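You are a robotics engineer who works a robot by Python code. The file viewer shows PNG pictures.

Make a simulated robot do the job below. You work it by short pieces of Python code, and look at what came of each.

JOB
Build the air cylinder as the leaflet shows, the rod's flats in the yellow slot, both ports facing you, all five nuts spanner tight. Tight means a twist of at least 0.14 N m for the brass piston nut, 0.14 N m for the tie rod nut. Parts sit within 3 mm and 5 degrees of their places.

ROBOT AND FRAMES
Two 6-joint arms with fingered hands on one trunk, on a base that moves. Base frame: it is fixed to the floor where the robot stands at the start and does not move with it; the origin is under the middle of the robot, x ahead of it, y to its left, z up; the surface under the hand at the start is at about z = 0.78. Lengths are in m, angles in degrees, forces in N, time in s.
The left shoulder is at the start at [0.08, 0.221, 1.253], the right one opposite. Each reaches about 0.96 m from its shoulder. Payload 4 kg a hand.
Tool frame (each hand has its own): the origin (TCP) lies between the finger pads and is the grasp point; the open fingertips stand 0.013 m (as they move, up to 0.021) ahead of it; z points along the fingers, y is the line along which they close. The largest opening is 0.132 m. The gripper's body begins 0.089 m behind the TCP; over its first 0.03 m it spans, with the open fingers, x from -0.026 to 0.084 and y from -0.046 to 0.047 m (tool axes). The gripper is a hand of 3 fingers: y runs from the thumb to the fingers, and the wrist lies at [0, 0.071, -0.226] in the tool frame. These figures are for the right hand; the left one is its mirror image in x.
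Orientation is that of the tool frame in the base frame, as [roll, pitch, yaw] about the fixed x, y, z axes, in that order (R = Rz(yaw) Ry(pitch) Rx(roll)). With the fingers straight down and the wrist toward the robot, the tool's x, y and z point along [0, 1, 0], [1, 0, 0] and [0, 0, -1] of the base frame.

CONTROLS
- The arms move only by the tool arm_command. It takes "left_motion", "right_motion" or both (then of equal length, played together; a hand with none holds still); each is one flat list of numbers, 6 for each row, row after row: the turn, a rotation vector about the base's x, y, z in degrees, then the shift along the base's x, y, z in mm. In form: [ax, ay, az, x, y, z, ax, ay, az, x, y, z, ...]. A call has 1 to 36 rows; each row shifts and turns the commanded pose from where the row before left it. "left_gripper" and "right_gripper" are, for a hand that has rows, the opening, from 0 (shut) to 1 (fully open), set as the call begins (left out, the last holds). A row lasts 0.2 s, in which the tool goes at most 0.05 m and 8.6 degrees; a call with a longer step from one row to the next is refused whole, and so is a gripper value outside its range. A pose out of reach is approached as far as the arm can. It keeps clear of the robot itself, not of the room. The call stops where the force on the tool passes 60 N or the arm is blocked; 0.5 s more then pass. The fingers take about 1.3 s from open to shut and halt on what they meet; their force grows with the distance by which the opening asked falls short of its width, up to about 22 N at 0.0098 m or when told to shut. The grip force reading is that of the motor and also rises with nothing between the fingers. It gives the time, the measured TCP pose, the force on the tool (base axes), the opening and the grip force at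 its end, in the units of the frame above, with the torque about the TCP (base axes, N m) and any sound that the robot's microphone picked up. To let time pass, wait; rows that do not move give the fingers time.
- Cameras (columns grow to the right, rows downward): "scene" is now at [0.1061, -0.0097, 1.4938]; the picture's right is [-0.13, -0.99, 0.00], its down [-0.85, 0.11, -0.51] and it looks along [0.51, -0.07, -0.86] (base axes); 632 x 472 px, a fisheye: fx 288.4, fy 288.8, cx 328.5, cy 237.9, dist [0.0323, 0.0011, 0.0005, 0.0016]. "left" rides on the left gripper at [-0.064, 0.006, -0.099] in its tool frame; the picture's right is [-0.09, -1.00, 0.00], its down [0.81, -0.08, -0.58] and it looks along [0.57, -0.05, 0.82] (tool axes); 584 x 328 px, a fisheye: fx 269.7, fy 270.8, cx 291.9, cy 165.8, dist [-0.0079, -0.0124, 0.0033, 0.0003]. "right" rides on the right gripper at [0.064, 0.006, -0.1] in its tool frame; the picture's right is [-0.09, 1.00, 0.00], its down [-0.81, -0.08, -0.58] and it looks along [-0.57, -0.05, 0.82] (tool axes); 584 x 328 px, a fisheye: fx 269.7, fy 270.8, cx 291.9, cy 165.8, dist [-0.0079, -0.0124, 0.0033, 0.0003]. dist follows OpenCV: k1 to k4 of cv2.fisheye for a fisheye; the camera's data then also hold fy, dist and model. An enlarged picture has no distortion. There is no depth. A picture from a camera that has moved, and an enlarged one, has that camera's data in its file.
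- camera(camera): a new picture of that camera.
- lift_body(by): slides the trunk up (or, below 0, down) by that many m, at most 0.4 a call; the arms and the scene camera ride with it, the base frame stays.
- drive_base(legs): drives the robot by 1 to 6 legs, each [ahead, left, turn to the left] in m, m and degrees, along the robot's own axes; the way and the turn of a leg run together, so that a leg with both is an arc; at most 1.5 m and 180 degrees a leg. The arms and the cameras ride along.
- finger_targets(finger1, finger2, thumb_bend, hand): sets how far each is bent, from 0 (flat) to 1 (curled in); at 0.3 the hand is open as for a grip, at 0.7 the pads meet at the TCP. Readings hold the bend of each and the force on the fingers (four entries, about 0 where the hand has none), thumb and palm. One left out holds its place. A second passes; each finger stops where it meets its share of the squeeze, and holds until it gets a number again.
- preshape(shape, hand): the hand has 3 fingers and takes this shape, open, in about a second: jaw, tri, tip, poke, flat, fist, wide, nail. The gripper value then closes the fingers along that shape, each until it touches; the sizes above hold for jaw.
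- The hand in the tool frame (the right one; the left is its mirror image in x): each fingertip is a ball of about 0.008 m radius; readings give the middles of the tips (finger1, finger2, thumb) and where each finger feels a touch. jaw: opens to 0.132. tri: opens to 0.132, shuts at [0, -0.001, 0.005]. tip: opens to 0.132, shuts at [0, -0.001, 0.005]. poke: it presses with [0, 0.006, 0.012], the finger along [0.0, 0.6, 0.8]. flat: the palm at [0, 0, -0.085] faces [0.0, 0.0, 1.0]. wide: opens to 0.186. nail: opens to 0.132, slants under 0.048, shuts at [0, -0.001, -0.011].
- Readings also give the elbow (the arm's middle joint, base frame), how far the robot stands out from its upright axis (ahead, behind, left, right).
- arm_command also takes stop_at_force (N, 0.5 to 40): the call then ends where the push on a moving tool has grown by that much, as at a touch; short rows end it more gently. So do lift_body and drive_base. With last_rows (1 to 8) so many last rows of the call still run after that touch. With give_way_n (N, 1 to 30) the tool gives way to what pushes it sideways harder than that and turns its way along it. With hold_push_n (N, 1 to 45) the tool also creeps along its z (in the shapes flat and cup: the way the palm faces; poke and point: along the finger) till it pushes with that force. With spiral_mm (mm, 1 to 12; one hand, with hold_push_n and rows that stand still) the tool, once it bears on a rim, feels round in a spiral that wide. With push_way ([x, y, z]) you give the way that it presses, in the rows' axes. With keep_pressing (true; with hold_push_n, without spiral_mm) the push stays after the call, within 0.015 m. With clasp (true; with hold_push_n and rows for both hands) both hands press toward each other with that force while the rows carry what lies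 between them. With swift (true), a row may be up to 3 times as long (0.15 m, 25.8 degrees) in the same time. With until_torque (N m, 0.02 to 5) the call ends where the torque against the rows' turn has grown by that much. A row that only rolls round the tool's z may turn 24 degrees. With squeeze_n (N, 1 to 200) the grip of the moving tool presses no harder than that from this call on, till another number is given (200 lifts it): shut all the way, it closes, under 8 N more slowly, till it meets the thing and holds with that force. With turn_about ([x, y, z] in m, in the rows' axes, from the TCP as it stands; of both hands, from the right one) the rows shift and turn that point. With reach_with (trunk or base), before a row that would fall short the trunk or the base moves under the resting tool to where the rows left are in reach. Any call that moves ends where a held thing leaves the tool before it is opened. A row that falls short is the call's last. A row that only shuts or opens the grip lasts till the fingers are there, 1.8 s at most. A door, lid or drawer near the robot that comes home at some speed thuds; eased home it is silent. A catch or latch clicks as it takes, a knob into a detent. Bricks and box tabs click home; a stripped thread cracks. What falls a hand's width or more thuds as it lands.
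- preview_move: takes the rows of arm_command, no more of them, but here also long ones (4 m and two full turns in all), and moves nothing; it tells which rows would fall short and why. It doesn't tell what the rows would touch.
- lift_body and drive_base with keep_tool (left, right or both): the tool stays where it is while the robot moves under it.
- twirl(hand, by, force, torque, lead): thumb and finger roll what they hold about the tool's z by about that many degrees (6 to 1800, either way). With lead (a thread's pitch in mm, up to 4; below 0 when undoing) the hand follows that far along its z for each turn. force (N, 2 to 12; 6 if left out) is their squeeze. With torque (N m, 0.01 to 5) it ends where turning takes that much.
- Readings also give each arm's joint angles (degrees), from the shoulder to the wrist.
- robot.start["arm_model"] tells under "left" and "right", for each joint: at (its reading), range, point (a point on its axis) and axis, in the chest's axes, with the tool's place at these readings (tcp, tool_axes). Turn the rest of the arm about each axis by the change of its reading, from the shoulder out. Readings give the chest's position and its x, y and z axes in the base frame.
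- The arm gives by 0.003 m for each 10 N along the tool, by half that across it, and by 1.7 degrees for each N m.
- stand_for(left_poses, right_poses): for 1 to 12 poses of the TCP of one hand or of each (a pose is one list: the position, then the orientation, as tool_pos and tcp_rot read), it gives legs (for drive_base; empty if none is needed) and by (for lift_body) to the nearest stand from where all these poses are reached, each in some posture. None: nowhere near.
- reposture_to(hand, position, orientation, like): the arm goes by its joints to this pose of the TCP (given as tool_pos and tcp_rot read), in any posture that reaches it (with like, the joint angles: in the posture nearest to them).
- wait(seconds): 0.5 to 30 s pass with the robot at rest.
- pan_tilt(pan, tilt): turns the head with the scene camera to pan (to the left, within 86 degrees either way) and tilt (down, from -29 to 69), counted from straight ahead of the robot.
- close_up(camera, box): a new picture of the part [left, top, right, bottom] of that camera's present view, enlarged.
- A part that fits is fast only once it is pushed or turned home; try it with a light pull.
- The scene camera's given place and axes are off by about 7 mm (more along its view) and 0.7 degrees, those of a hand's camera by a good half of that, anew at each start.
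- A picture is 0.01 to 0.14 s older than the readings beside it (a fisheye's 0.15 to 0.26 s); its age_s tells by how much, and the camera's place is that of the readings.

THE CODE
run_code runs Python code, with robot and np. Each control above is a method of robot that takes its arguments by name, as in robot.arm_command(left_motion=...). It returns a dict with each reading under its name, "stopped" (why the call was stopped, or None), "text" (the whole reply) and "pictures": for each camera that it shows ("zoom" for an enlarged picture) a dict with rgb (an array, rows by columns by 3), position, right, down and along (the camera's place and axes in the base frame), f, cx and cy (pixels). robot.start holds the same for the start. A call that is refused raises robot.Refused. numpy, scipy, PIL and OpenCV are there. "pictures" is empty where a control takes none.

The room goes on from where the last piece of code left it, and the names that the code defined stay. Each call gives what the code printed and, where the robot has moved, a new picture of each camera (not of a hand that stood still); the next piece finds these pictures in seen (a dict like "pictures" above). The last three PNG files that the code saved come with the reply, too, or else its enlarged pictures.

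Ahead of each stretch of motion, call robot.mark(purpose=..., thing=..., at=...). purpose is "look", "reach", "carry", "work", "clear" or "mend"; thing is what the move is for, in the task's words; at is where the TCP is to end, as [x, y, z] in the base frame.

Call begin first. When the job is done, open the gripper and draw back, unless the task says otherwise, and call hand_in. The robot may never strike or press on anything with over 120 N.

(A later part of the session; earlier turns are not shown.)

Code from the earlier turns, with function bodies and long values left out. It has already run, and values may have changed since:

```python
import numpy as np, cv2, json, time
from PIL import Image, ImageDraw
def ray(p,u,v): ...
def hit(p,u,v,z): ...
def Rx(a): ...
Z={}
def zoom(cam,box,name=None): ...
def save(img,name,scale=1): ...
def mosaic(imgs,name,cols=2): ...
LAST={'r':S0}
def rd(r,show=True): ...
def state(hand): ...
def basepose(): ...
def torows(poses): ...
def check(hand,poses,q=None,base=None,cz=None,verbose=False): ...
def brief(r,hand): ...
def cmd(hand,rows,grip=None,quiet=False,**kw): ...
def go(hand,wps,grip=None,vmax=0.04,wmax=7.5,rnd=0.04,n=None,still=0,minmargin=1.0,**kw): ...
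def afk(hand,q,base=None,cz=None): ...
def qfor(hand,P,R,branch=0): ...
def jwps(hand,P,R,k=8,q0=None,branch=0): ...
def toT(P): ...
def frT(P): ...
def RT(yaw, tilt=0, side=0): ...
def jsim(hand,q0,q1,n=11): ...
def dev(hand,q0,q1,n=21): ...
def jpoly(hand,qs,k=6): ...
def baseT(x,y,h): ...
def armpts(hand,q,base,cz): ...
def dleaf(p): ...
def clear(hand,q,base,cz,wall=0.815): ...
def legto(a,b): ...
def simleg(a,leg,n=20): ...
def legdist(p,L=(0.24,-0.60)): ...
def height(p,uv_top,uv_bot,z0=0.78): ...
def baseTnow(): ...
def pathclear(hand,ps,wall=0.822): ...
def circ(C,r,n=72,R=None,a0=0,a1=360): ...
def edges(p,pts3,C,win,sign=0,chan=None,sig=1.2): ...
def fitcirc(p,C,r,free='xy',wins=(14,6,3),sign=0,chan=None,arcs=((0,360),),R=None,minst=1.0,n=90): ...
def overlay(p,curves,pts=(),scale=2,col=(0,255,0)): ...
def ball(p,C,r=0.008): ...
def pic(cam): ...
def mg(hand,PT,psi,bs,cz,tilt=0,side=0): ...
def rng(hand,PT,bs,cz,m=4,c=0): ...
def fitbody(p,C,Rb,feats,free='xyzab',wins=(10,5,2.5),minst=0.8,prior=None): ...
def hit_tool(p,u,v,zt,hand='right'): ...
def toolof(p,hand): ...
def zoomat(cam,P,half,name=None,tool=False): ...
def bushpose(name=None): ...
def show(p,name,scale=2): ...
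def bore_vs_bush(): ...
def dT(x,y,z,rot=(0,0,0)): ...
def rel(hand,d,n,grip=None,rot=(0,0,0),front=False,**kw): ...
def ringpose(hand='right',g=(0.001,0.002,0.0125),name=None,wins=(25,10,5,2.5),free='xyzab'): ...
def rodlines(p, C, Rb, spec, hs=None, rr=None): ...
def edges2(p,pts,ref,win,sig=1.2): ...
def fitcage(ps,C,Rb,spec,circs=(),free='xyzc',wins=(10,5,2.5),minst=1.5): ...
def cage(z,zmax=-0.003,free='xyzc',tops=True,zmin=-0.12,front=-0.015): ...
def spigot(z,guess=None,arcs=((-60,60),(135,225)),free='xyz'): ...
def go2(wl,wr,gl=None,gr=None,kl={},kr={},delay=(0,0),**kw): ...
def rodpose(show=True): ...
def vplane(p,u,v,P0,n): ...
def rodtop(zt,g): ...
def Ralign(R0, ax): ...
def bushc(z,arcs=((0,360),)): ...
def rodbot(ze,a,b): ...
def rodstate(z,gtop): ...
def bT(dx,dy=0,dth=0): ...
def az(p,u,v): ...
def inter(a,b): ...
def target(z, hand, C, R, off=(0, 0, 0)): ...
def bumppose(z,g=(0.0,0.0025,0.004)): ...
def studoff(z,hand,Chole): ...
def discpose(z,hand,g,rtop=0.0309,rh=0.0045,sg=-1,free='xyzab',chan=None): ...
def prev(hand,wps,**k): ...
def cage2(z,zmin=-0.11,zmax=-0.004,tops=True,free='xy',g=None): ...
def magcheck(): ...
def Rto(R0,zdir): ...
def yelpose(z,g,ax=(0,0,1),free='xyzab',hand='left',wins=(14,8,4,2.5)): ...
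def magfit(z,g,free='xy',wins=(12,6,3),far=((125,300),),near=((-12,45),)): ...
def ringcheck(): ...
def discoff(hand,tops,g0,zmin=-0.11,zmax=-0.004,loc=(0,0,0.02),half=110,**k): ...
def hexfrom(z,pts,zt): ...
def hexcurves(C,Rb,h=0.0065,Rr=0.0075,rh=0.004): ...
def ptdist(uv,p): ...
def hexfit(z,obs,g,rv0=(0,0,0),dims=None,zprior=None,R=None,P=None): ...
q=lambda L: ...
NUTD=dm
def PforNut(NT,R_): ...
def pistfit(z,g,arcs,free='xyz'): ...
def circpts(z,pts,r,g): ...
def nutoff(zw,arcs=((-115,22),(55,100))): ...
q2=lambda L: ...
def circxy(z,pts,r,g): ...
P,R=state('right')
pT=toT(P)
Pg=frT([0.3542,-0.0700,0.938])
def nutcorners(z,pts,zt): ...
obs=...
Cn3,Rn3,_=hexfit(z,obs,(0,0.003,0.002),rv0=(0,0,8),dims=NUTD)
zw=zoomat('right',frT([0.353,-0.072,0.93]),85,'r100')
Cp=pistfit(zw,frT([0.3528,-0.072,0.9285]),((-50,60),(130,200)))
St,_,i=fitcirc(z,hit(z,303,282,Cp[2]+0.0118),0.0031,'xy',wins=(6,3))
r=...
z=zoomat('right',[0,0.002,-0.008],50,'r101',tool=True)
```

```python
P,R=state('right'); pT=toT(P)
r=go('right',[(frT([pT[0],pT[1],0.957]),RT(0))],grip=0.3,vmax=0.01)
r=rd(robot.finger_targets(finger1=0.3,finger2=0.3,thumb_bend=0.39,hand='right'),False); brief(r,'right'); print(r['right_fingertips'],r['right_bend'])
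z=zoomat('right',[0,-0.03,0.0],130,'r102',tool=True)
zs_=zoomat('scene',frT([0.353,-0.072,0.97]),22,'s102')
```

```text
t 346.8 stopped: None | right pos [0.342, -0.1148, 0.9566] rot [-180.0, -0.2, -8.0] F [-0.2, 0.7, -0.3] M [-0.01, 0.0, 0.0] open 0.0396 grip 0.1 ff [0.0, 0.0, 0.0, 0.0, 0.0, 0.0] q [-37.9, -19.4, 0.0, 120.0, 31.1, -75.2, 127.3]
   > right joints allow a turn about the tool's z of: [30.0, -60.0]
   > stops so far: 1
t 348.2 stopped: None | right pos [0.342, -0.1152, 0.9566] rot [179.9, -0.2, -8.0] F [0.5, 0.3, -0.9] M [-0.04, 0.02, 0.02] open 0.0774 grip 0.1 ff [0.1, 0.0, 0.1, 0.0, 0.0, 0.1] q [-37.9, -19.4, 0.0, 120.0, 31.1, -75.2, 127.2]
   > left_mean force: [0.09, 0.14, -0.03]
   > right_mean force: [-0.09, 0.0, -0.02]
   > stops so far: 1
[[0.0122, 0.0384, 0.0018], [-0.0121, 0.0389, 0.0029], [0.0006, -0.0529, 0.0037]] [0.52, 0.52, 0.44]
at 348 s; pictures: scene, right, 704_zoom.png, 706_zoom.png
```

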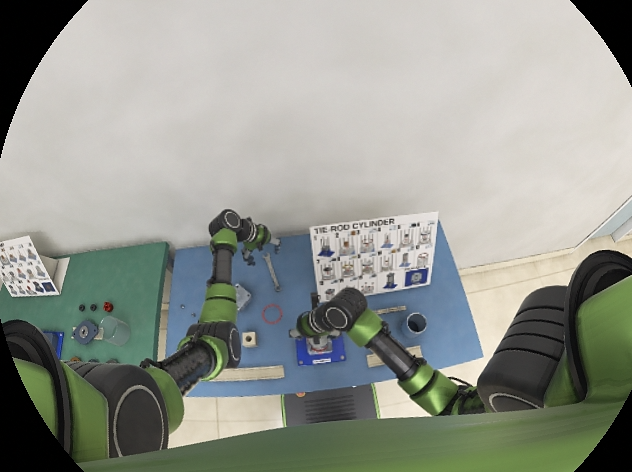

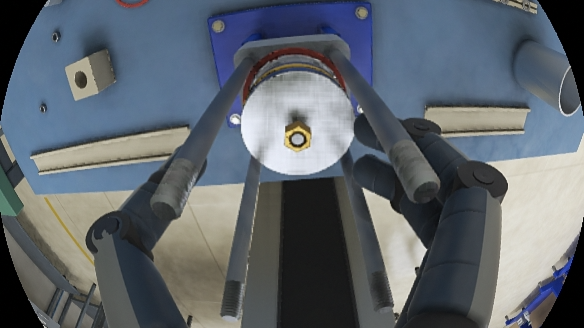

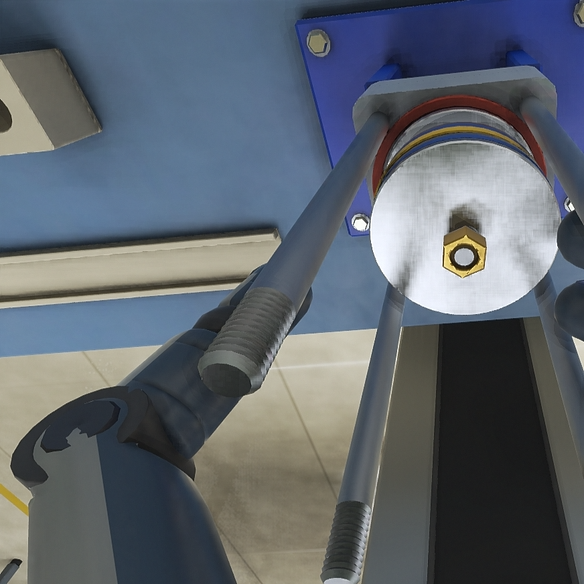

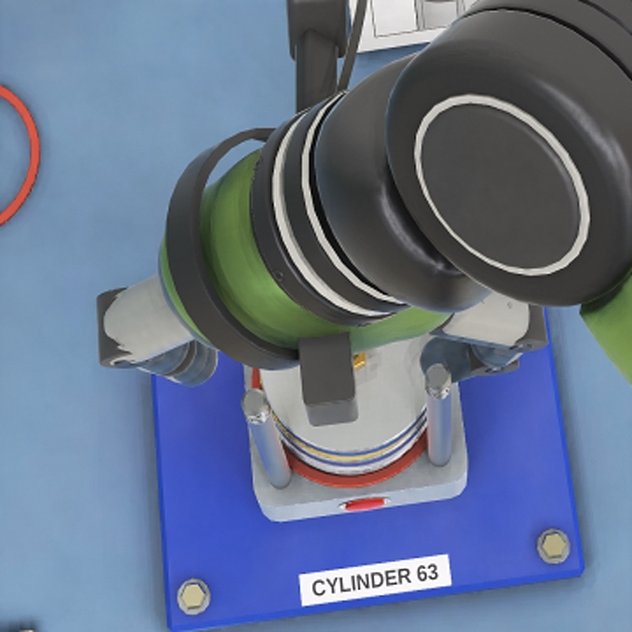

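```python
def hit_x(p,u,v,xt):
    P,R=p['tool']; d=R.T@ray(p,u,v); o=R.T@(np.array(p['position'])-P); return (o+d*(xt-o[0])/d[0]).round(4)
z=Z['r102']
print('knuckle',hit_x(z,72,432,0.012),'outer',hit_x(z,10,465,0.012),'inner',hit_x(z,160,415,0.010))
p=pic('right'); p['tool']=toolof(p,'right')
print('prox link',hit_x(p,110,325,0.008),hit_x(p,190,325,0.0))
save(p,'a.png',2)
zz=zoom('right',[60,120,260,320],'r103'); zz['tool']=toolof(zz,'right'); save(zz,'b.png')
print(robot.start['text'][:1500] if 'text' in robot.start else robot.start.keys())
```

```text
knuckle [ 0.012  -0.0625 -0.0531] outer [ 0.012  -0.0683 -0.0589] inner [ 0.01   -0.0508 -0.0487]
prox link [ 0.008  -0.0469 -0.0832] [ 0.     -0.0271 -0.0757]
clock: 0.0
left_tool_pos: [0.7324, 0.221, 0.8684]
left_tcp_rot: [122.8, 0.0, 90.0]
left_force: [0.1, 0.5, -0.2]
left_moment: [0.02, -0.01, -0.05]
left_opening: 0.1319
left_finger_force: 0.1
left_shape: jaw
left_bend: [0.3, 0.3, 0.3]
left_finger forces: [0.0, 0.0, 0.0, 0.0, 0.0, 0.0]
left_fingertips: [[-0.0117, 0.0738, 0.0051], [0.0119, 0.074, 0.0047], [-0.0001, -0.0754, 0.0034]]
left_joint angles: [0.0, 22.7, 0.0, 95.8, 0.0, -101.1, 0.0]
left_elbow: [0.2607, 0.2182, 0.922]
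right_tool_pos: [0.2403, -0.2418, 1.305]
right_tcp_rot: [180.0, 0.0, 90.0]
right_force: [0.3, -0.1, -0.7]
right_moment: [0.0, 0.02, 0.01]
right_opening: 0.1319
right_finger_force: 0.1
right_shape: jaw
right_bend: [0.3, 0.3, 0.3]
right_finger forces: [0.0, 0.0, 0.0, 0.0, 0.0, 0.0]
right_fingertips: [[0.0119, 0.0739, 0.0047], [-0.012, 0.0745, 0.0042], [-0.0003, -0.0752, 0.0032]]
right_joint angles: [5.3, 79.4, 0.0, 132.6, 3.6, 108.3, -3.0]
right_elbow: [0.4509, -0.256, 1.2211]
trunk travel left (down, up): [-0.506, 0.334]
robot x, y, heading: [0.0003, 0.0036, 0.1]
stands out: [0.788, 0.29, 0.292, 0.31]
chest position: [0.0036, 0.0001, 1.2529]
chest axes: [[1.0, 0.0, -0.003], [0.0, 1.0, 0.0001], [0.003, -0.0001, 1.0]]
head pan, tilt: [-7.5, 58.9]
at 348 s; pictures: a.png, b.png
```

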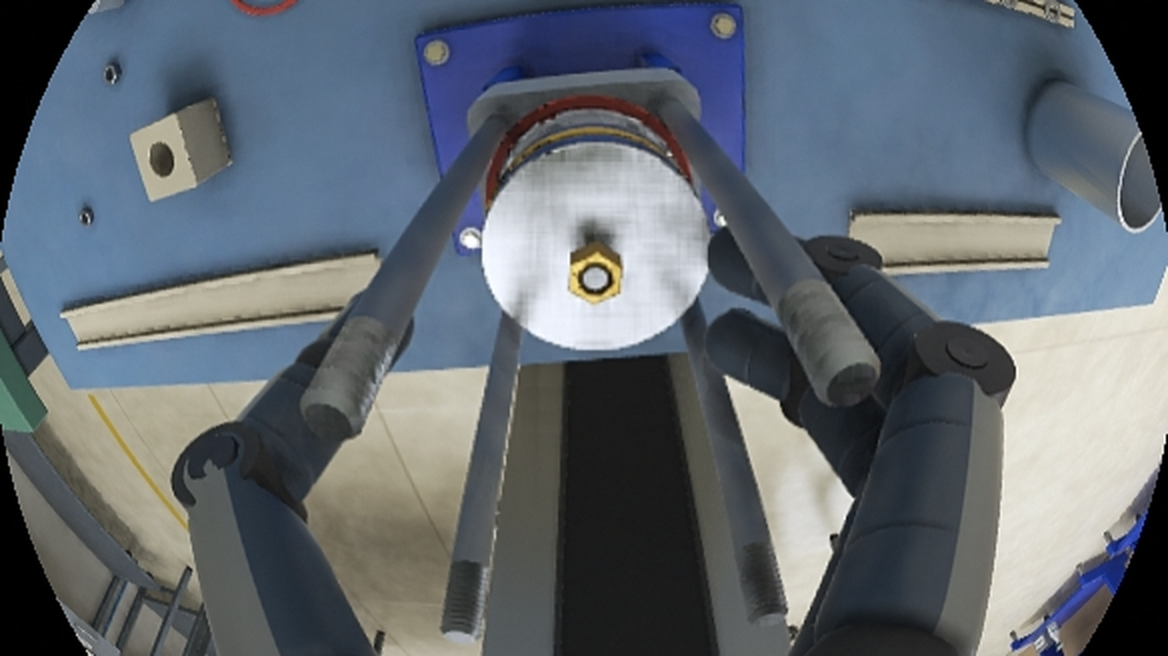

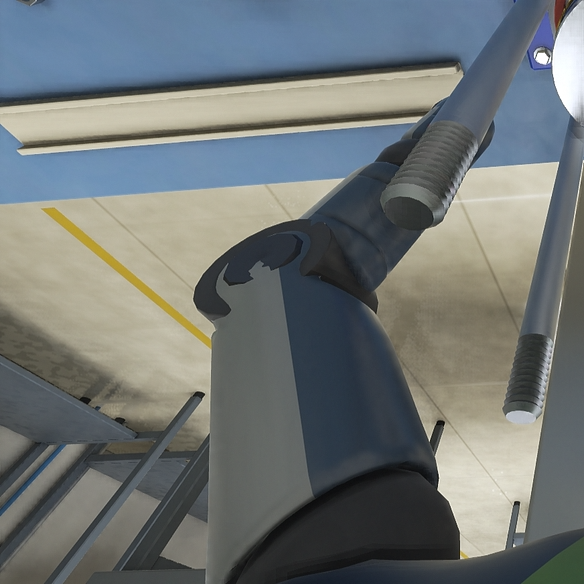

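```python
Rth=RT(0,0,3)
def thumb(hand='right'):
    P,R=state(hand); return P+R@np.array(LAST['r'][hand+'_fingertips'][2])
tb=np.array([0.0003,-0.056,0.0037]); Pg=frT([0.355,-0.073+0.024,0.9435])-Rth@tb
r=go('right',[(Pg,Rth)],vmax=0.008,stop_at_force=6); print(r['right_fingertips'],r['right_bend'],toT(thumb()))
z=zoomat('right',frT([0.353,-0.066,0.935]),75,'r104')
```

```text
t 350.5 stopped: None | right pos [0.3378, -0.1514, 0.9433] rot [-177.0, -0.1, -7.6] F [0.1, 0.8, 0.6] M [0.01, 0.0, 0.0] open 0.1197 grip 0.1 ff [0.1, 0.1, 0.0, 0.0, 0.0, 0.1] q [-28.2, -23.4, 0.0, 120.0, 38.1, -76.0, 115.8]
   > right joints allow a turn about the tool's z of: [40.0, -50.0]
   > stops so far: 1
[[0.012, 0.074, 0.0071], [-0.0121, 0.0735, 0.0048], [0.0004, -0.0598, 0.0038]] [0.3, 0.3, 0.39] [ 0.3552 -0.0461  0.9426]
at 350 s; pictures: scene, right, 711_zoom.png
```

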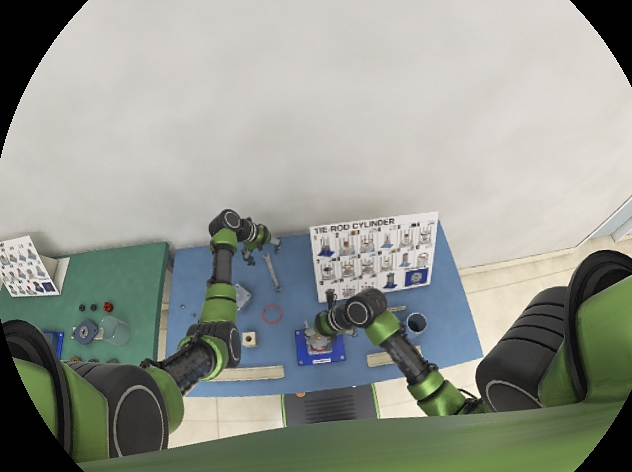

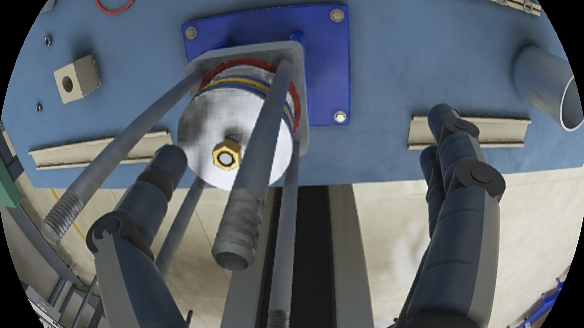

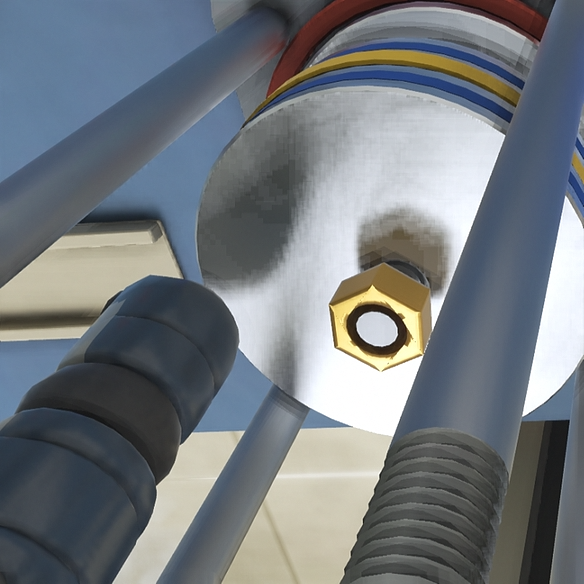

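```python
def thumbstate(name=None,arcs=((-15,115),(160,195)),show=True):
    z=zoomat('right',frT([0.353,-0.072,0.933]),80,name); P,R=z['tool']; dz=P[2]-state('right')[0][2]
    Tb=P+R@np.array(LAST['r']['right_fingertips'][2])
    g=frT([0.3527,-0.0718,0.9405+dz]); best=None
    zz=zoomat('right',g,26)
    for dx in (-2,0,2):
        for dy in (-2,0,2):
            St,_,i=fitcirc(zz,g+frT([dx/1000,dy/1000,0]),0.0031,'xy',wins=(14,8,4),sign=-1,chan=(0,0,1))
            if best is None or i['inl']>best[0]: best=(i['inl'],St)
    St=best[1]; d=toT(Tb-St)*1000; print('stud',toT(St),best[0],'thumb-stud',d.round(1),'r',np.hypot(*d[:2]).round(1),'ang',np.degrees(np.arctan2(d[1],d[0])).round(0))
    v=Tb-np.array(z['position']); v/=np.linalg.norm(v); Rs=Rto(np.eye(3),-v)
    if show: save(overlay(z,[circ(St,0.0031,24),circ(Tb,0.00875,40,Rs)],scale=1),'a.png'); save(zz,'b.png')
    return d,zz,St
d,zz,St=thumbstate('r105')
```

```text
stud [ 0.3518 -0.0742  0.941 ] 31 thumb-stud [ 0.9 28.1  2.1] r 28.1 ang 88.0
at 350 s; pictures: a.png, b.png
```

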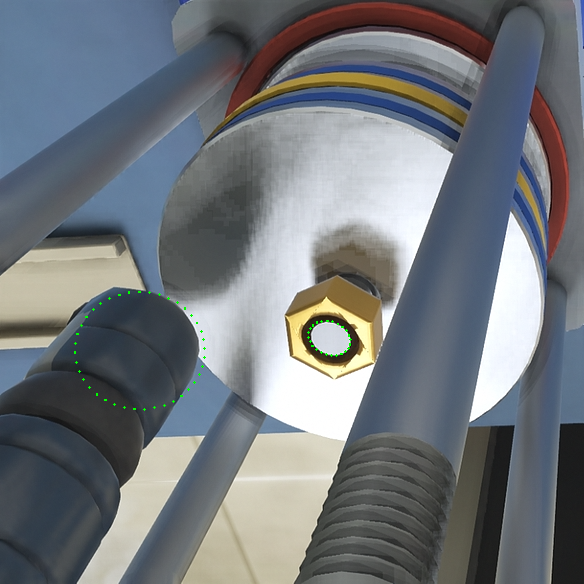

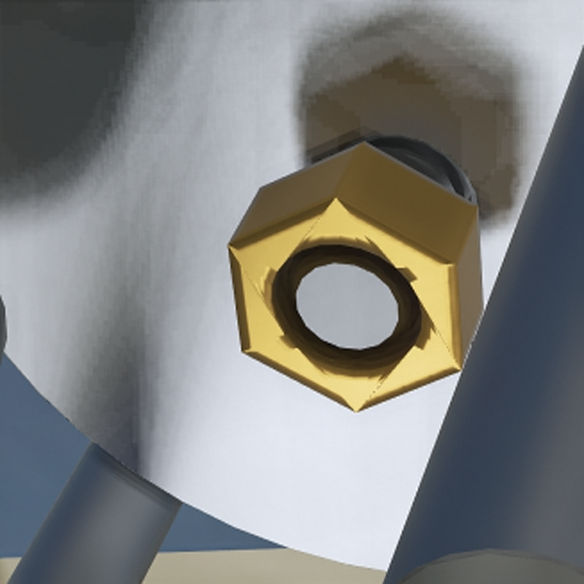

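```python
def orbit(p0,a0,a1,rad,step=15,z=0.0,cy=0.0):
    # rows (bench mm) from thumb offset p0 round the stud, angles a0 to a1
    n=int(round(abs(a1-a0)/step)); pts=[np.array([rad*np.cos(np.radians(a)),cy+(rad)*np.sin(np.radians(a))]) for a in np.linspace(a0,a1,n+1)[1:]]
    rows=[]; p=np.array(p0,float)
    for q_ in pts: rows+=dT(*(q_-p),z/n); p=q_
    return rows,p
P,R=state('right'); ta=[float(x) for x in R@np.array(r['right_fingertips'][2])]
p0=np.array([1.3,28.9]); p1=np.array([0,14.4]); dd=(p1-p0)/4
rows=dT(*dd,-1.2,rot=(-1.5,0,0))*2+dT(*dd,0)*2
r=cmd('right',rows,turn_about=ta,stop_at_force=10)
d,zz,St=thumbstate()
```

```text
t 351.8 stopped: None | right pos [0.3355, -0.1655, 0.9437] rot [-179.5, -0.2, -7.7] F [-0.1, 0.6, 0.9] M [0.01, -0.01, -0.02] open 0.1202 grip 0.3 ff [0.0, 0.0, 0.1, 0.1, 0.4, 0.0] q [-27.6, -24.1, 0.0, 121.2, 35.7, -77.9, 116.0]
   > right_touch: [-, -, [-0.0009, -0.0511, 0.0041]]
   > right joints allow a turn about the tool's z of: [40.0, -50.0]
   > stops so far: 1
stud [ 0.3522 -0.0739  0.9417] 29 thumb-stud [-1.2 16.5 -1. ] r 16.5 ang 94.0
at 352 s; pictures: scene, right, a.png, b.png
```

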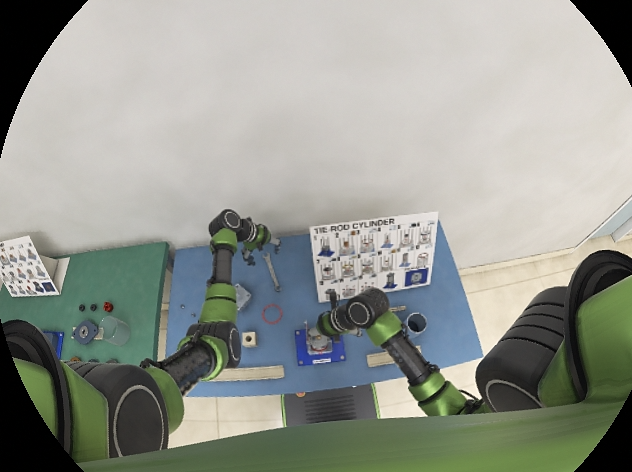

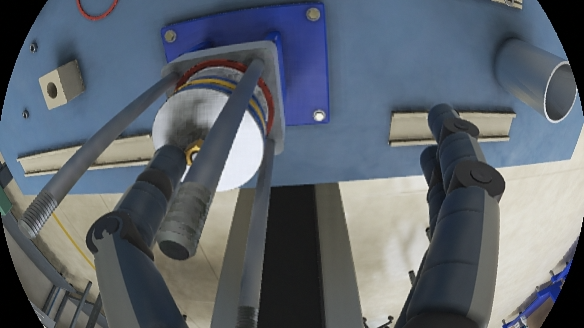

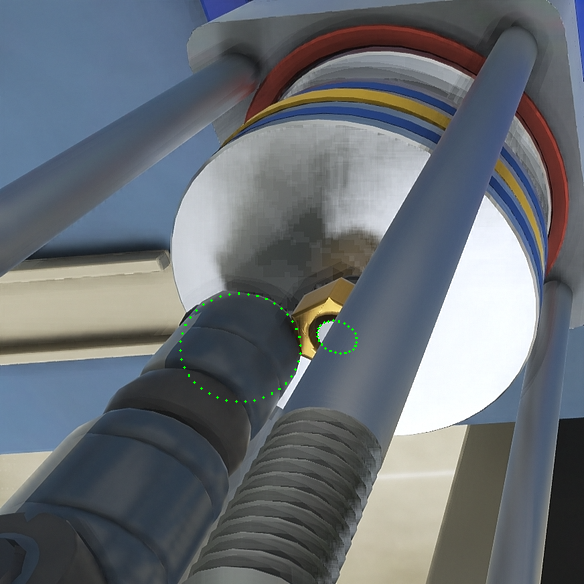

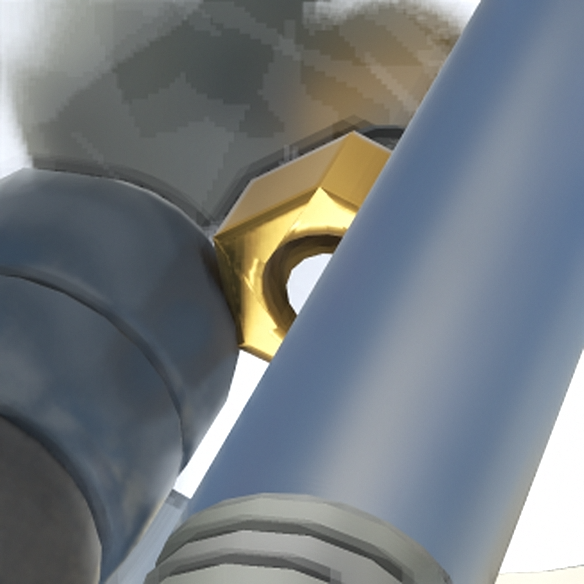

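```python
pc=np.array([-0.3,14.6])
rows,pc=orbit(pc,90,0,13.4)
r=cmd('right',rows,stop_at_force=10)
d,zz,St=thumbstate()
```

```text
t 353.6 stopped: None | right pos [0.3469, -0.1824, 0.9442] rot [-179.6, -0.2, -7.6] F [0.2, 0.0, 0.0] M [0.05, 0.01, -0.07] open 0.121 grip 0.4 ff [0.0, 0.0, 0.0, 0.1, 0.9, 0.1] q [-22.7, -23.1, 0.0, 120.5, 37.0, -81.0, 112.4]
   > right_touch: [-, -, [-0.0081, -0.0604, 0.0045]]
   > right joints allow a turn about the tool's z of: [40.0, -50.0]
   > stops so far: 1
stud [ 0.352  -0.0719  0.9413] 10 thumb-stud [15.  -1.3  0.4] r 15.0 ang -5.0
at 354 s; pictures: scene, right, a.png, b.png
```

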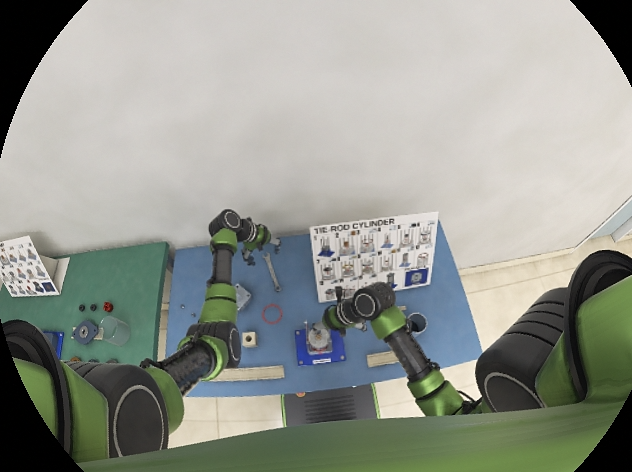

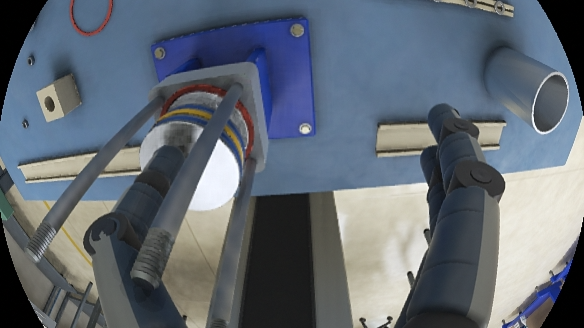

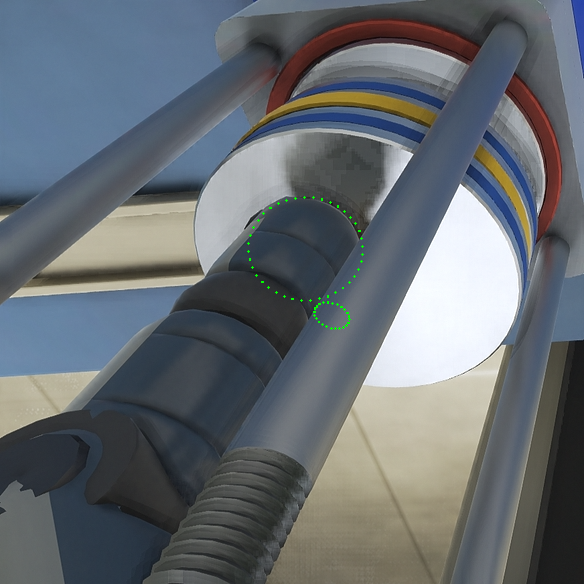

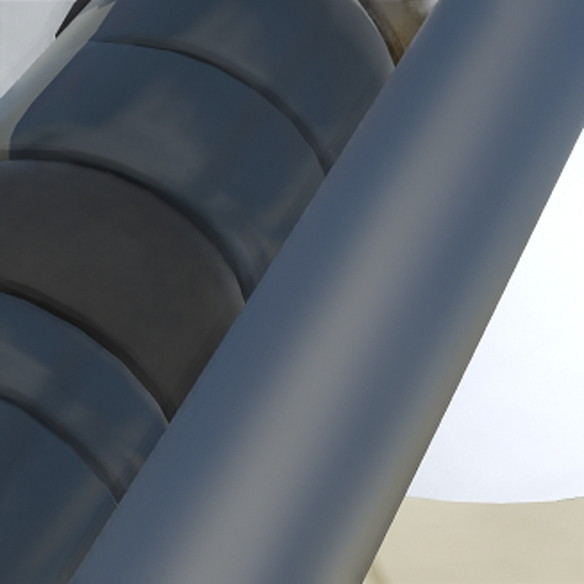

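```python
zs_=zoomat('scene',frT([0.353,-0.072,0.94]),7,'s106')
rows,pc2=orbit(pc,0,-270,13.0); print(robot.preview_move(right_motion=rows)['text'])
print(zs_['f'])
```

```text
every row is in reach
right fingertips at the last pose, as now bent (base frame): [[0.338, -0.241, 0.938], [0.314, -0.238, 0.939], [0.344, -0.105, 0.94]]
2357.6
at 354 s; pictures: scene, 726_zoom.png
```

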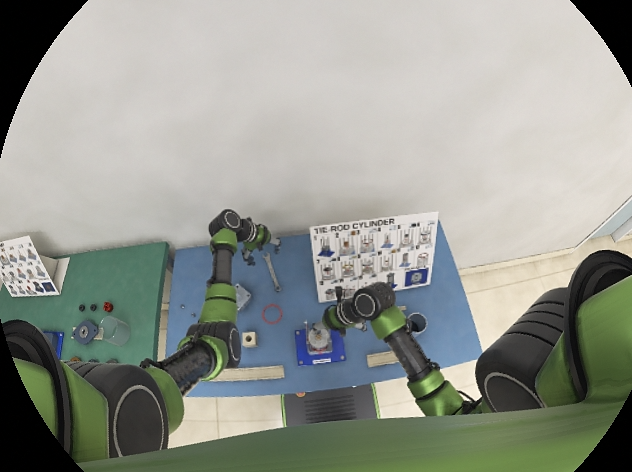

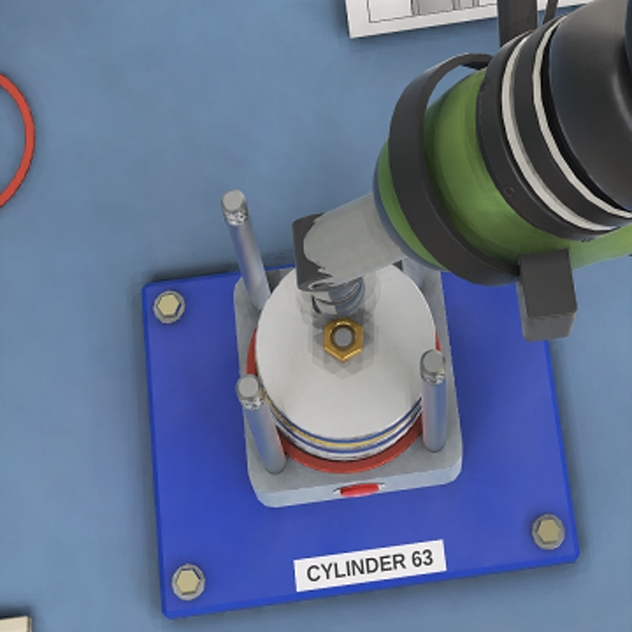

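```python
def scn(): 
    z=zoomat('scene',frT([0.353,-0.072,0.94]),7); return np.array(Image.fromarray(z['rgb']).crop((270,250,420,400)).resize((450,450),Image.BICUBIC))
i0=scn()
rows,pc=orbit(pc,0,-12,13.0,step=12); r=cmd('right',rows,stop_at_force=10); i1=scn()
rows,pc=orbit(pc,-12,-90,13.0); r=cmd('right',rows,stop_at_force=10); i2=scn()
mosaic([i0,i1,i2],'c.png',cols=3)
```

```text
t 354.6 stopped: None | right pos [0.3466, -0.1842, 0.9445] rot [-179.7, -0.1, -7.6] F [2.5, -0.9, 1.0] M [0.03, -0.02, -0.07] open 0.1185 grip 1.7 ff [0.0, 0.0, 0.0, 0.0, 2.2, 0.1] q [-22.2, -23.4, 0.0, 120.7, 37.1, -81.2, 111.9]
   > right_touch: [-, -, [-0.0073, -0.0626, 0.0051]]
   > right joints allow a turn about the tool's z of: [40.0, -50.0]
   > stops so far: 1
t 356.2 stopped: None | right pos [0.3315, -0.1939, 0.9439] rot [-179.7, -0.1, -7.6] F [0.1, -1.3, 1.0] M [0.03, -0.01, 0.0] open 0.1203 grip 0.7 ff [0.0, 0.0, 0.0, 0.0, 1.6, 0.0] q [-20.9, -25.9, 0.0, 122.3, 37.6, -81.4, 110.2]
   > right_touch: [-, -, [0.0014, -0.0705, 0.0053]]
   > right joints allow a turn about the tool's z of: [50.0, -50.0]
   > stops so far: 1
at 356 s; pictures: scene, right, c.png
```

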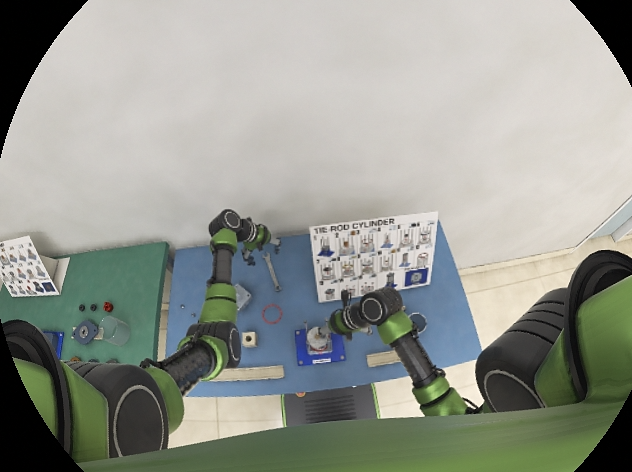

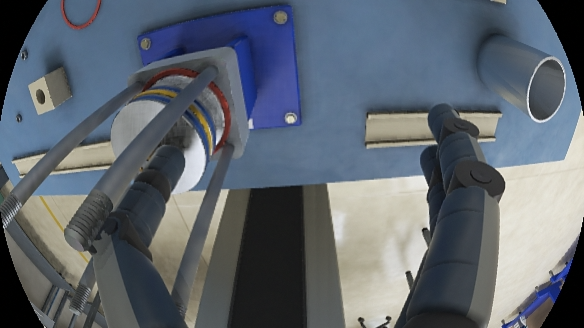

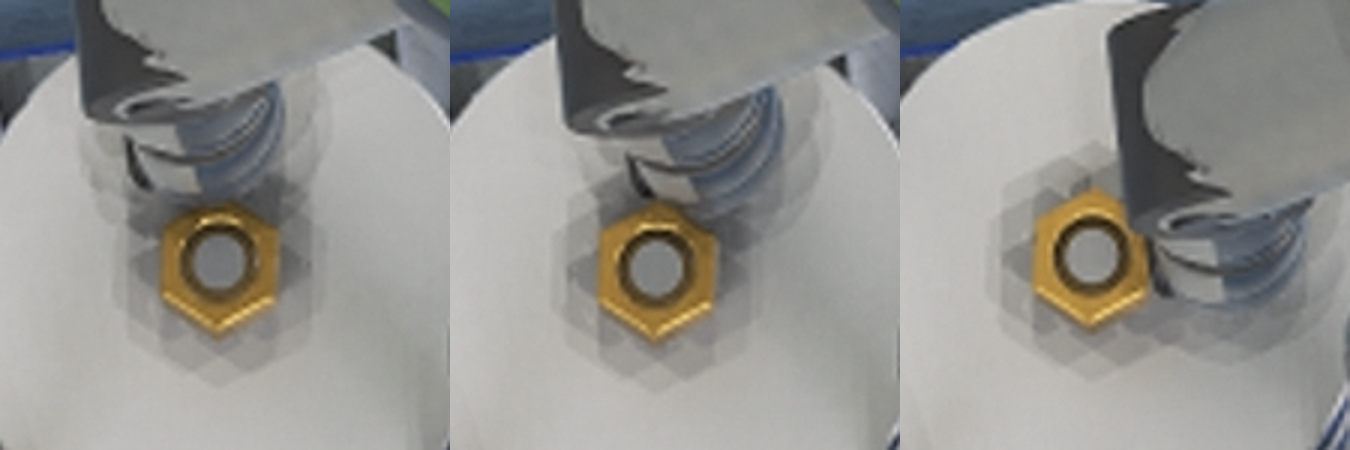

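```python
rows,pc=orbit(pc,-90,-110,10.3,step=10); r=cmd('right',rows,stop_at_force=14); print(r['right_fingertips']); i0=scn()
rows,pc=orbit(pc,-110,-130,10.0,step=10); r=cmd('right',rows,stop_at_force=14); print(r['right_fingertips']); i1=scn()
rows,pc=orbit(pc,-130,-150,10.0,step=10); r=cmd('right',rows,stop_at_force=14); print(r['right_fingertips']); i2=scn()
mosaic([i0,i1,i2],'c.png',cols=3)
```

```text
t 357.3 stopped: None | right pos [0.3286, -0.1899, 0.9443] rot [-179.6, -0.2, -7.6] F [-0.2, -1.8, 2.0] M [0.09, -0.03, -0.03] open 0.1186 grip 1.3 ff [0.0, 0.0, 0.1, 0.1, 3.1, 0.0] q [-21.8, -26.2, 0.0, 122.7, 37.4, -80.8, 111.0]
   > right_touch: [-, -, [0.0047, -0.068, 0.0068]]
   > right joints allow a turn about the tool's z of: [40.0, -50.0]
   > stops so far: 1
[[0.012, 0.074, 0.0071], [-0.0121, 0.0735, 0.0048], [0.0005, -0.0583, 0.005]]
t 358.3 stopped: None | right pos [0.3264, -0.1878, 0.9437] rot [-179.9, -0.1, -7.3] F [0.4, -5.2, 1.3] M [0.01, 0.01, -0.05] open 0.1178 grip 2.6 ff [0.0, 0.1, 0.0, 0.0, 5.3, 0.0] q [-22.7, -26.3, 0.0, 122.6, 37.1, -80.4, 111.4]
   > right_touch: [-, -, [0.0044, -0.0664, 0.0053]]
   > right joints allow a turn about the tool's z of: [40.0, -50.0]
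   > stops so far: 1
[[0.012, 0.074, 0.0071], [-0.0121, 0.0735, 0.0048], [0.0007, -0.0576, 0.0025]]
t 359.4 stopped: None | right pos [0.3229, -0.1854, 0.9432] rot [-179.7, 0.0, -7.4] F [-2.7, -5.7, 1.4] M [0.07, -0.03, 0.13] open 0.1168 grip 3.0 ff [0.0, 0.1, 0.0, 0.0, 6.3, 0.0] q [-23.5, -26.5, 0.0, 122.7, 37.0, -80.0, 112.2]
   > right_touch: [-, -, [0.0049, -0.066, 0.0055]]
   > right joints allow a turn about the tool's z of: [40.0, -50.0]
   > stops so far: 1
[[0.012, 0.074, 0.0071], [-0.0121, 0.0735, 0.0048], [0.0007, -0.0576, 0.0025]]
at 360 s; pictures: scene, right, c.png
```

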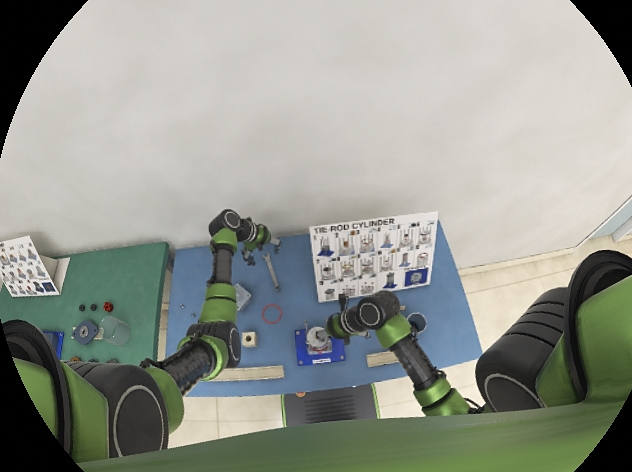

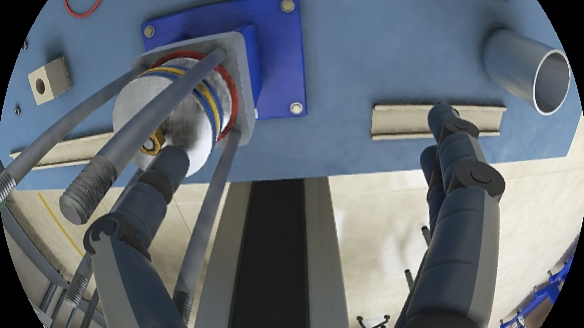

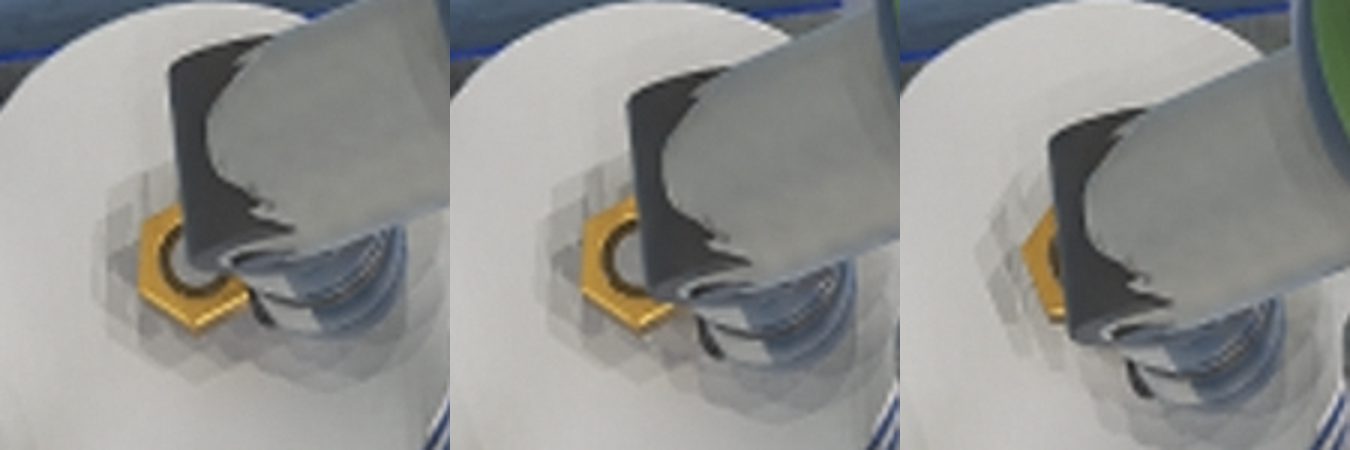

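```python
rows,pc=orbit(pc,-150,-195,9.6,cy=-0.3); r=cmd('right',rows,stop_at_force=14); print(r['right_fingertips']); z0=zoomat('right',frT([0.353,-0.072,0.937]),26)
rows,pc=orbit(pc,-195,-210,9.4,cy=-0.4); r=cmd('right',rows,stop_at_force=14); print(r['right_fingertips']); z1=zoomat('right',frT([0.353,-0.072,0.937]),26)
rows,pc=orbit(pc,-210,-270,9.4,cy=-0.4); r=cmd('right',rows,stop_at_force=14); print(r['right_fingertips']); z2=zoomat('right',frT([0.353,-0.072,0.937]),26)
mosaic([z0,z1,z2,scn()],'c.png',cols=2)
```

```text
t 360.9 stopped: None | right pos [0.3234, -0.1765, 0.9448] rot [-179.7, 0.1, -6.9] F [-3.2, -0.4, 1.9] M [0.08, 0.0, 0.2] open 0.1229 grip 2.2 ff [0.0, 0.0, 0.0, 0.0, 3.3, 0.1] q [-25.4, -26.0, 0.0, 122.5, 36.6, -79.4, 113.6]
   > right_touch: [-, -, [0.0049, -0.0628, 0.0062]]
   > right joints allow a turn about the tool's z of: [40.0, -50.0]
   > stops so far: 1
[[0.012, 0.074, 0.0071], [-0.0121, 0.0735, 0.0048], [-0.0001, -0.0633, 0.0019]]
t 361.8 stopped: None | right pos [0.3263, -0.1741, 0.9446] rot [-179.7, 0.0, -7.2] F [-1.2, 1.0, 0.5] M [0.07, 0.01, 0.11] open 0.125 grip 1.4 ff [0.1, 0.0, 0.0, 0.0, 2.0, 0.0] q [-26.0, -25.7, 0.0, 122.3, 36.4, -78.9, 114.2]
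   > right_touch: [-, -, [0.0051, -0.062, 0.0064]]
   > right joints allow a turn about the tool's z of: [40.0, -50.0]
   > stops so far: 1
[[0.012, 0.074, 0.0071], [-0.0121, 0.0735, 0.0048], [0.0, -0.0652, 0.0011]]
t 363.3 stopped: None | right pos [0.334, -0.1717, 0.9446] rot [-179.7, -0.1, -7.3] F [-0.3, -0.1, -0.7] M [0.04, -0.03, 0.0] open 0.1251 grip 0.1 ff [0.0, 0.1, 0.1, 0.0, 0.6, 0.0] q [-26.1, -24.2, 0.0, 121.4, 36.2, -79.1, 114.8]
   > right_touch: [-, -, [0.0018, -0.0587, 0.0057]]
   > right joints allow a turn about the tool's z of: [40.0, -50.0]
   > stops so far: 1
[[0.012, 0.074, 0.0071], [-0.0121, 0.0735, 0.0048], [-0.0001, -0.0654, 0.0018]]
at 363 s; pictures: scene, right, c.png
```

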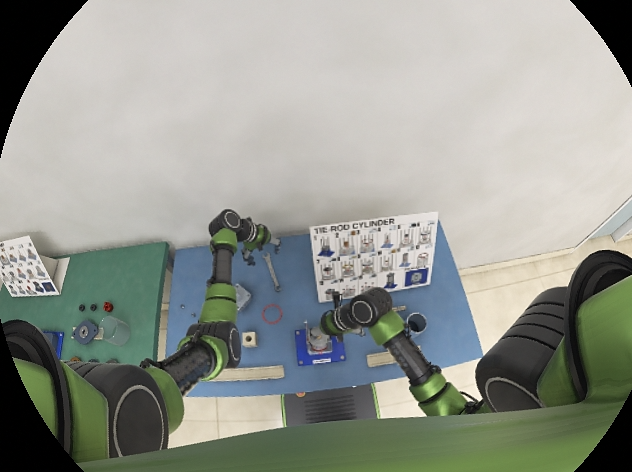

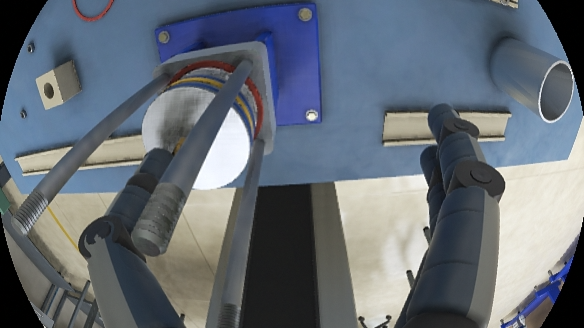

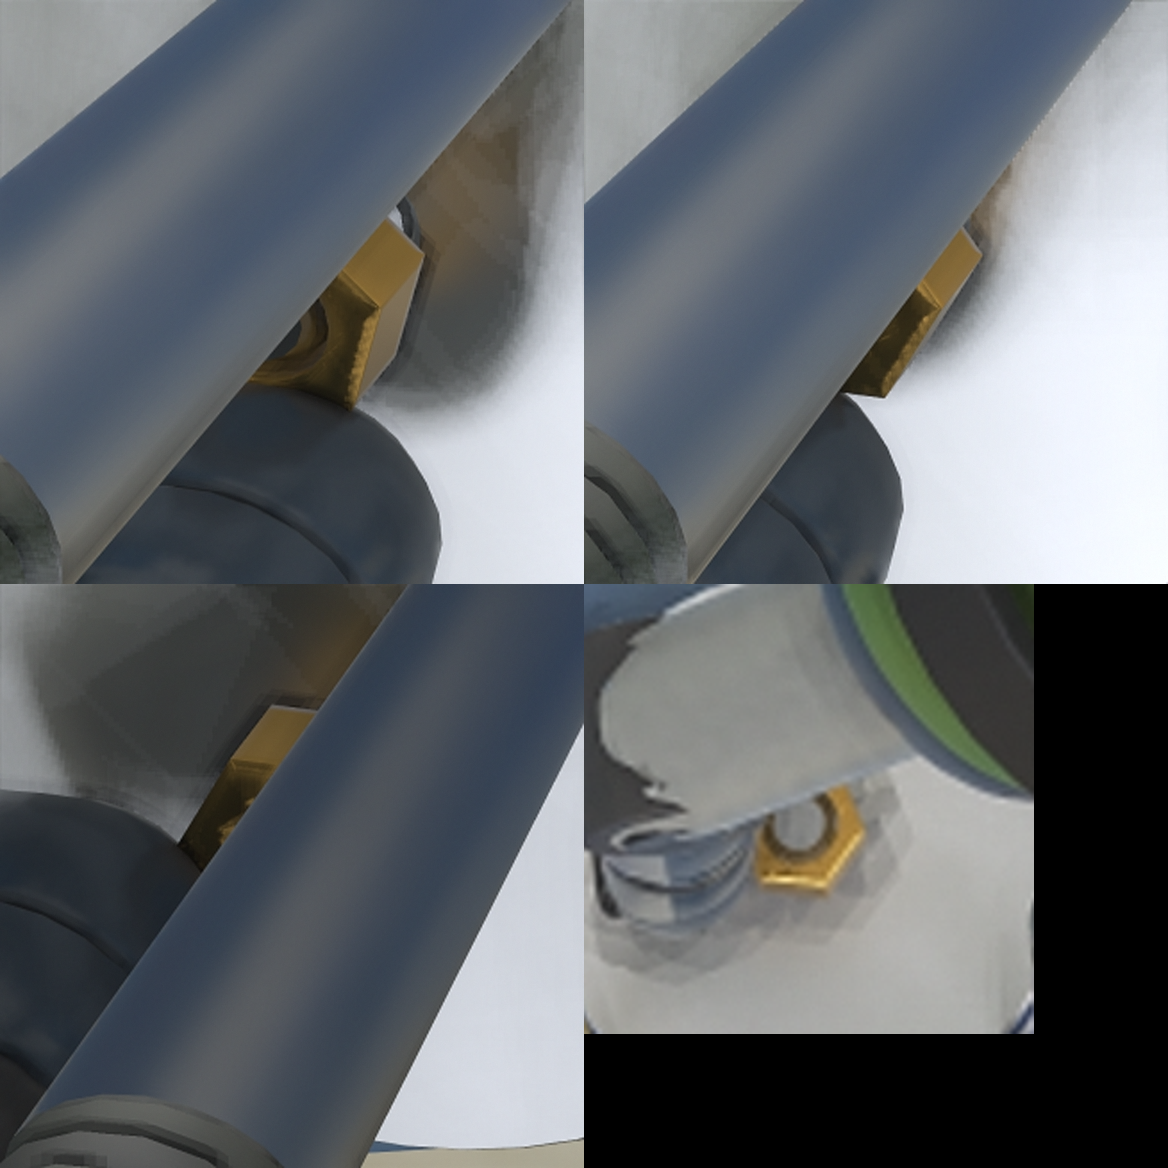

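```python
r=cmd('right',[0.0]*6*4,grip=0.79,squeeze_n=200); print(r['right_fingertips'],r['right_bend'])
```

```text
t 365.0 stopped: None | right pos [0.3356, -0.1693, 0.9469] rot [-179.0, 0.0, -7.3] F [-1.0, 4.5, 4.3] M [0.26, -0.02, 0.08] open 0.113 grip 4.8 ff [0.1, 0.0, 0.0, 0.0, 6.3, 0.1] q [-25.8, -24.3, 0.0, 121.6, 36.9, -79.2, 114.4]
   > left_mean force: [0.05, -0.05, -0.13]
   > right_mean force: [-0.84, 4.43, 3.32]
   > right_touch: [-, -, [0.0006, -0.0552, 0.0081]]
   > right joints allow a turn about the tool's z of: [40.0, -50.0]
   > stops so far: 1
[[0.012, 0.0663, 0.0071], [-0.0116, 0.0658, 0.0069], [-0.0001, -0.0598, 0.0039]] [0.34, 0.35, 0.39]
at 365 s; pictures: scene, right
```

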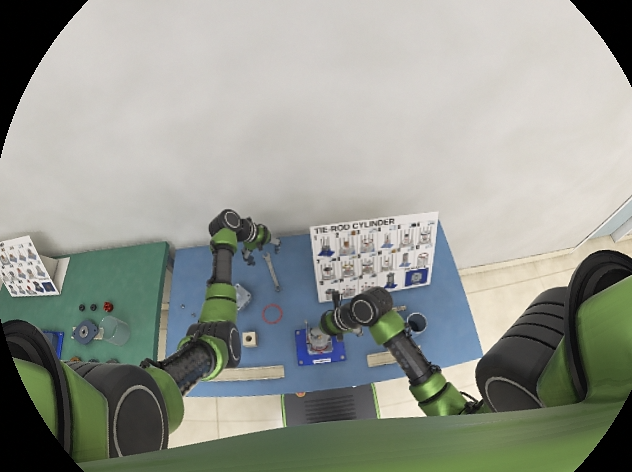

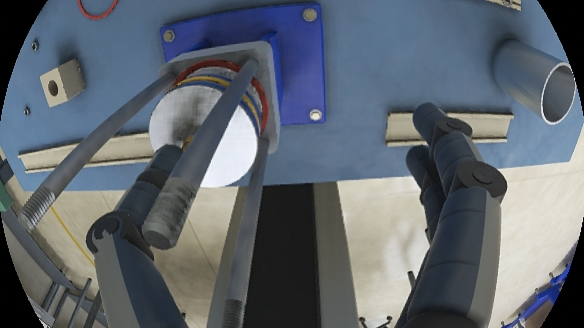

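```python
def scn(): 
    z=zoomat('scene',frT([0.353,-0.072,0.94]),7); return np.array(Image.fromarray(z['rgb']).crop((290,280,400,390)).resize((330,330),Image.BICUBIC))
ims=[scn()]
for a0,a1,st in ((90,45,15),(45,33,12),(33,21,12),(21,-45,16)):
    rows,pc=orbit(pc,a0,a1,9.4,cy=-0.4,step=st); r=cmd('right',rows,hold_push_n=5); print(r['right_fingertips'][2]); ims.append(scn())
mosaic(ims,'c.png',cols=3)
```

```text
t 369.4 stopped: None | right pos [0.3412, -0.173, 0.9468] rot [-179.1, -0.1, -7.3] F [0.8, 4.1, 4.9] M [0.27, -0.04, -0.01] open 0.1133 grip 5.4 ff [0.0, 0.0, 0.0, 0.0, 6.2, 0.1] q [-24.5, -23.5, 0.0, 121.1, 37.2, -80.0, 113.6]
   > right_touch: [-, -, [-0.0032, -0.0566, 0.009]]
   > right joints allow a turn about the tool's z of: [40.0, -50.0]
   > stops so far: 1
[-0.0001, -0.0598, 0.0039]
t 371.5 stopped: None | right pos [0.3446, -0.1749, 0.9453] rot [-179.1, -0.2, -7.4] F [0.8, 3.5, 3.3] M [0.25, -0.02, -0.1] open 0.113 grip 5.0 ff [0.0, 0.1, 0.0, 0.0, 5.4, 0.0] q [-24.0, -23.4, 0.0, 121.0, 37.2, -80.2, 113.3]
   > right_touch: [-, -, [-0.0043, -0.0575, 0.0083]]
   > right joints allow a turn about the tool's z of: [40.0, -50.0]
   > stops so far: 1
[-0.0001, -0.0598, 0.0039]
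t 373.7 stopped: None | right pos [0.3443, -0.1771, 0.9451] rot [-179.2, -0.4, -7.8] F [3.0, 3.3, 3.0] M [0.19, -0.04, -0.18] open 0.1113 grip 7.7 ff [0.0, 0.1, 0.1, 0.0, 5.4, 0.0] q [-23.5, -23.4, 0.0, 120.9, 37.2, -80.4, 113.0]
   > right_touch: [-, -, [-0.0048, -0.0568, 0.0074]]
   > right joints allow a turn about the tool's z of: [40.0, -50.0]
   > stops so far: 1
[0.0006, -0.0588, 0.0042]
t 375.9 stopped: None | right pos [0.3402, -0.187, 0.9396] rot [-179.4, -0.2, -8.0] F [6.1, 0.7, 3.1] M [0.17, -0.02, -0.34] open 0.1032 grip 0.1 ff [0.0, 0.0, 0.1, 0.0, 8.4, 0.1] q [-21.5, -24.5, 0.0, 120.8, 37.6, -80.5, 110.8]
   > right_touch: [-, -, [-0.0021, -0.0675, 0.0087]]
   > right joints allow a turn about the tool's z of: [40.0, -50.0]
   > stops so far: 1
[-0.0004, -0.0609, 0.004]
at 376 s; pictures: scene, right, c.png
```

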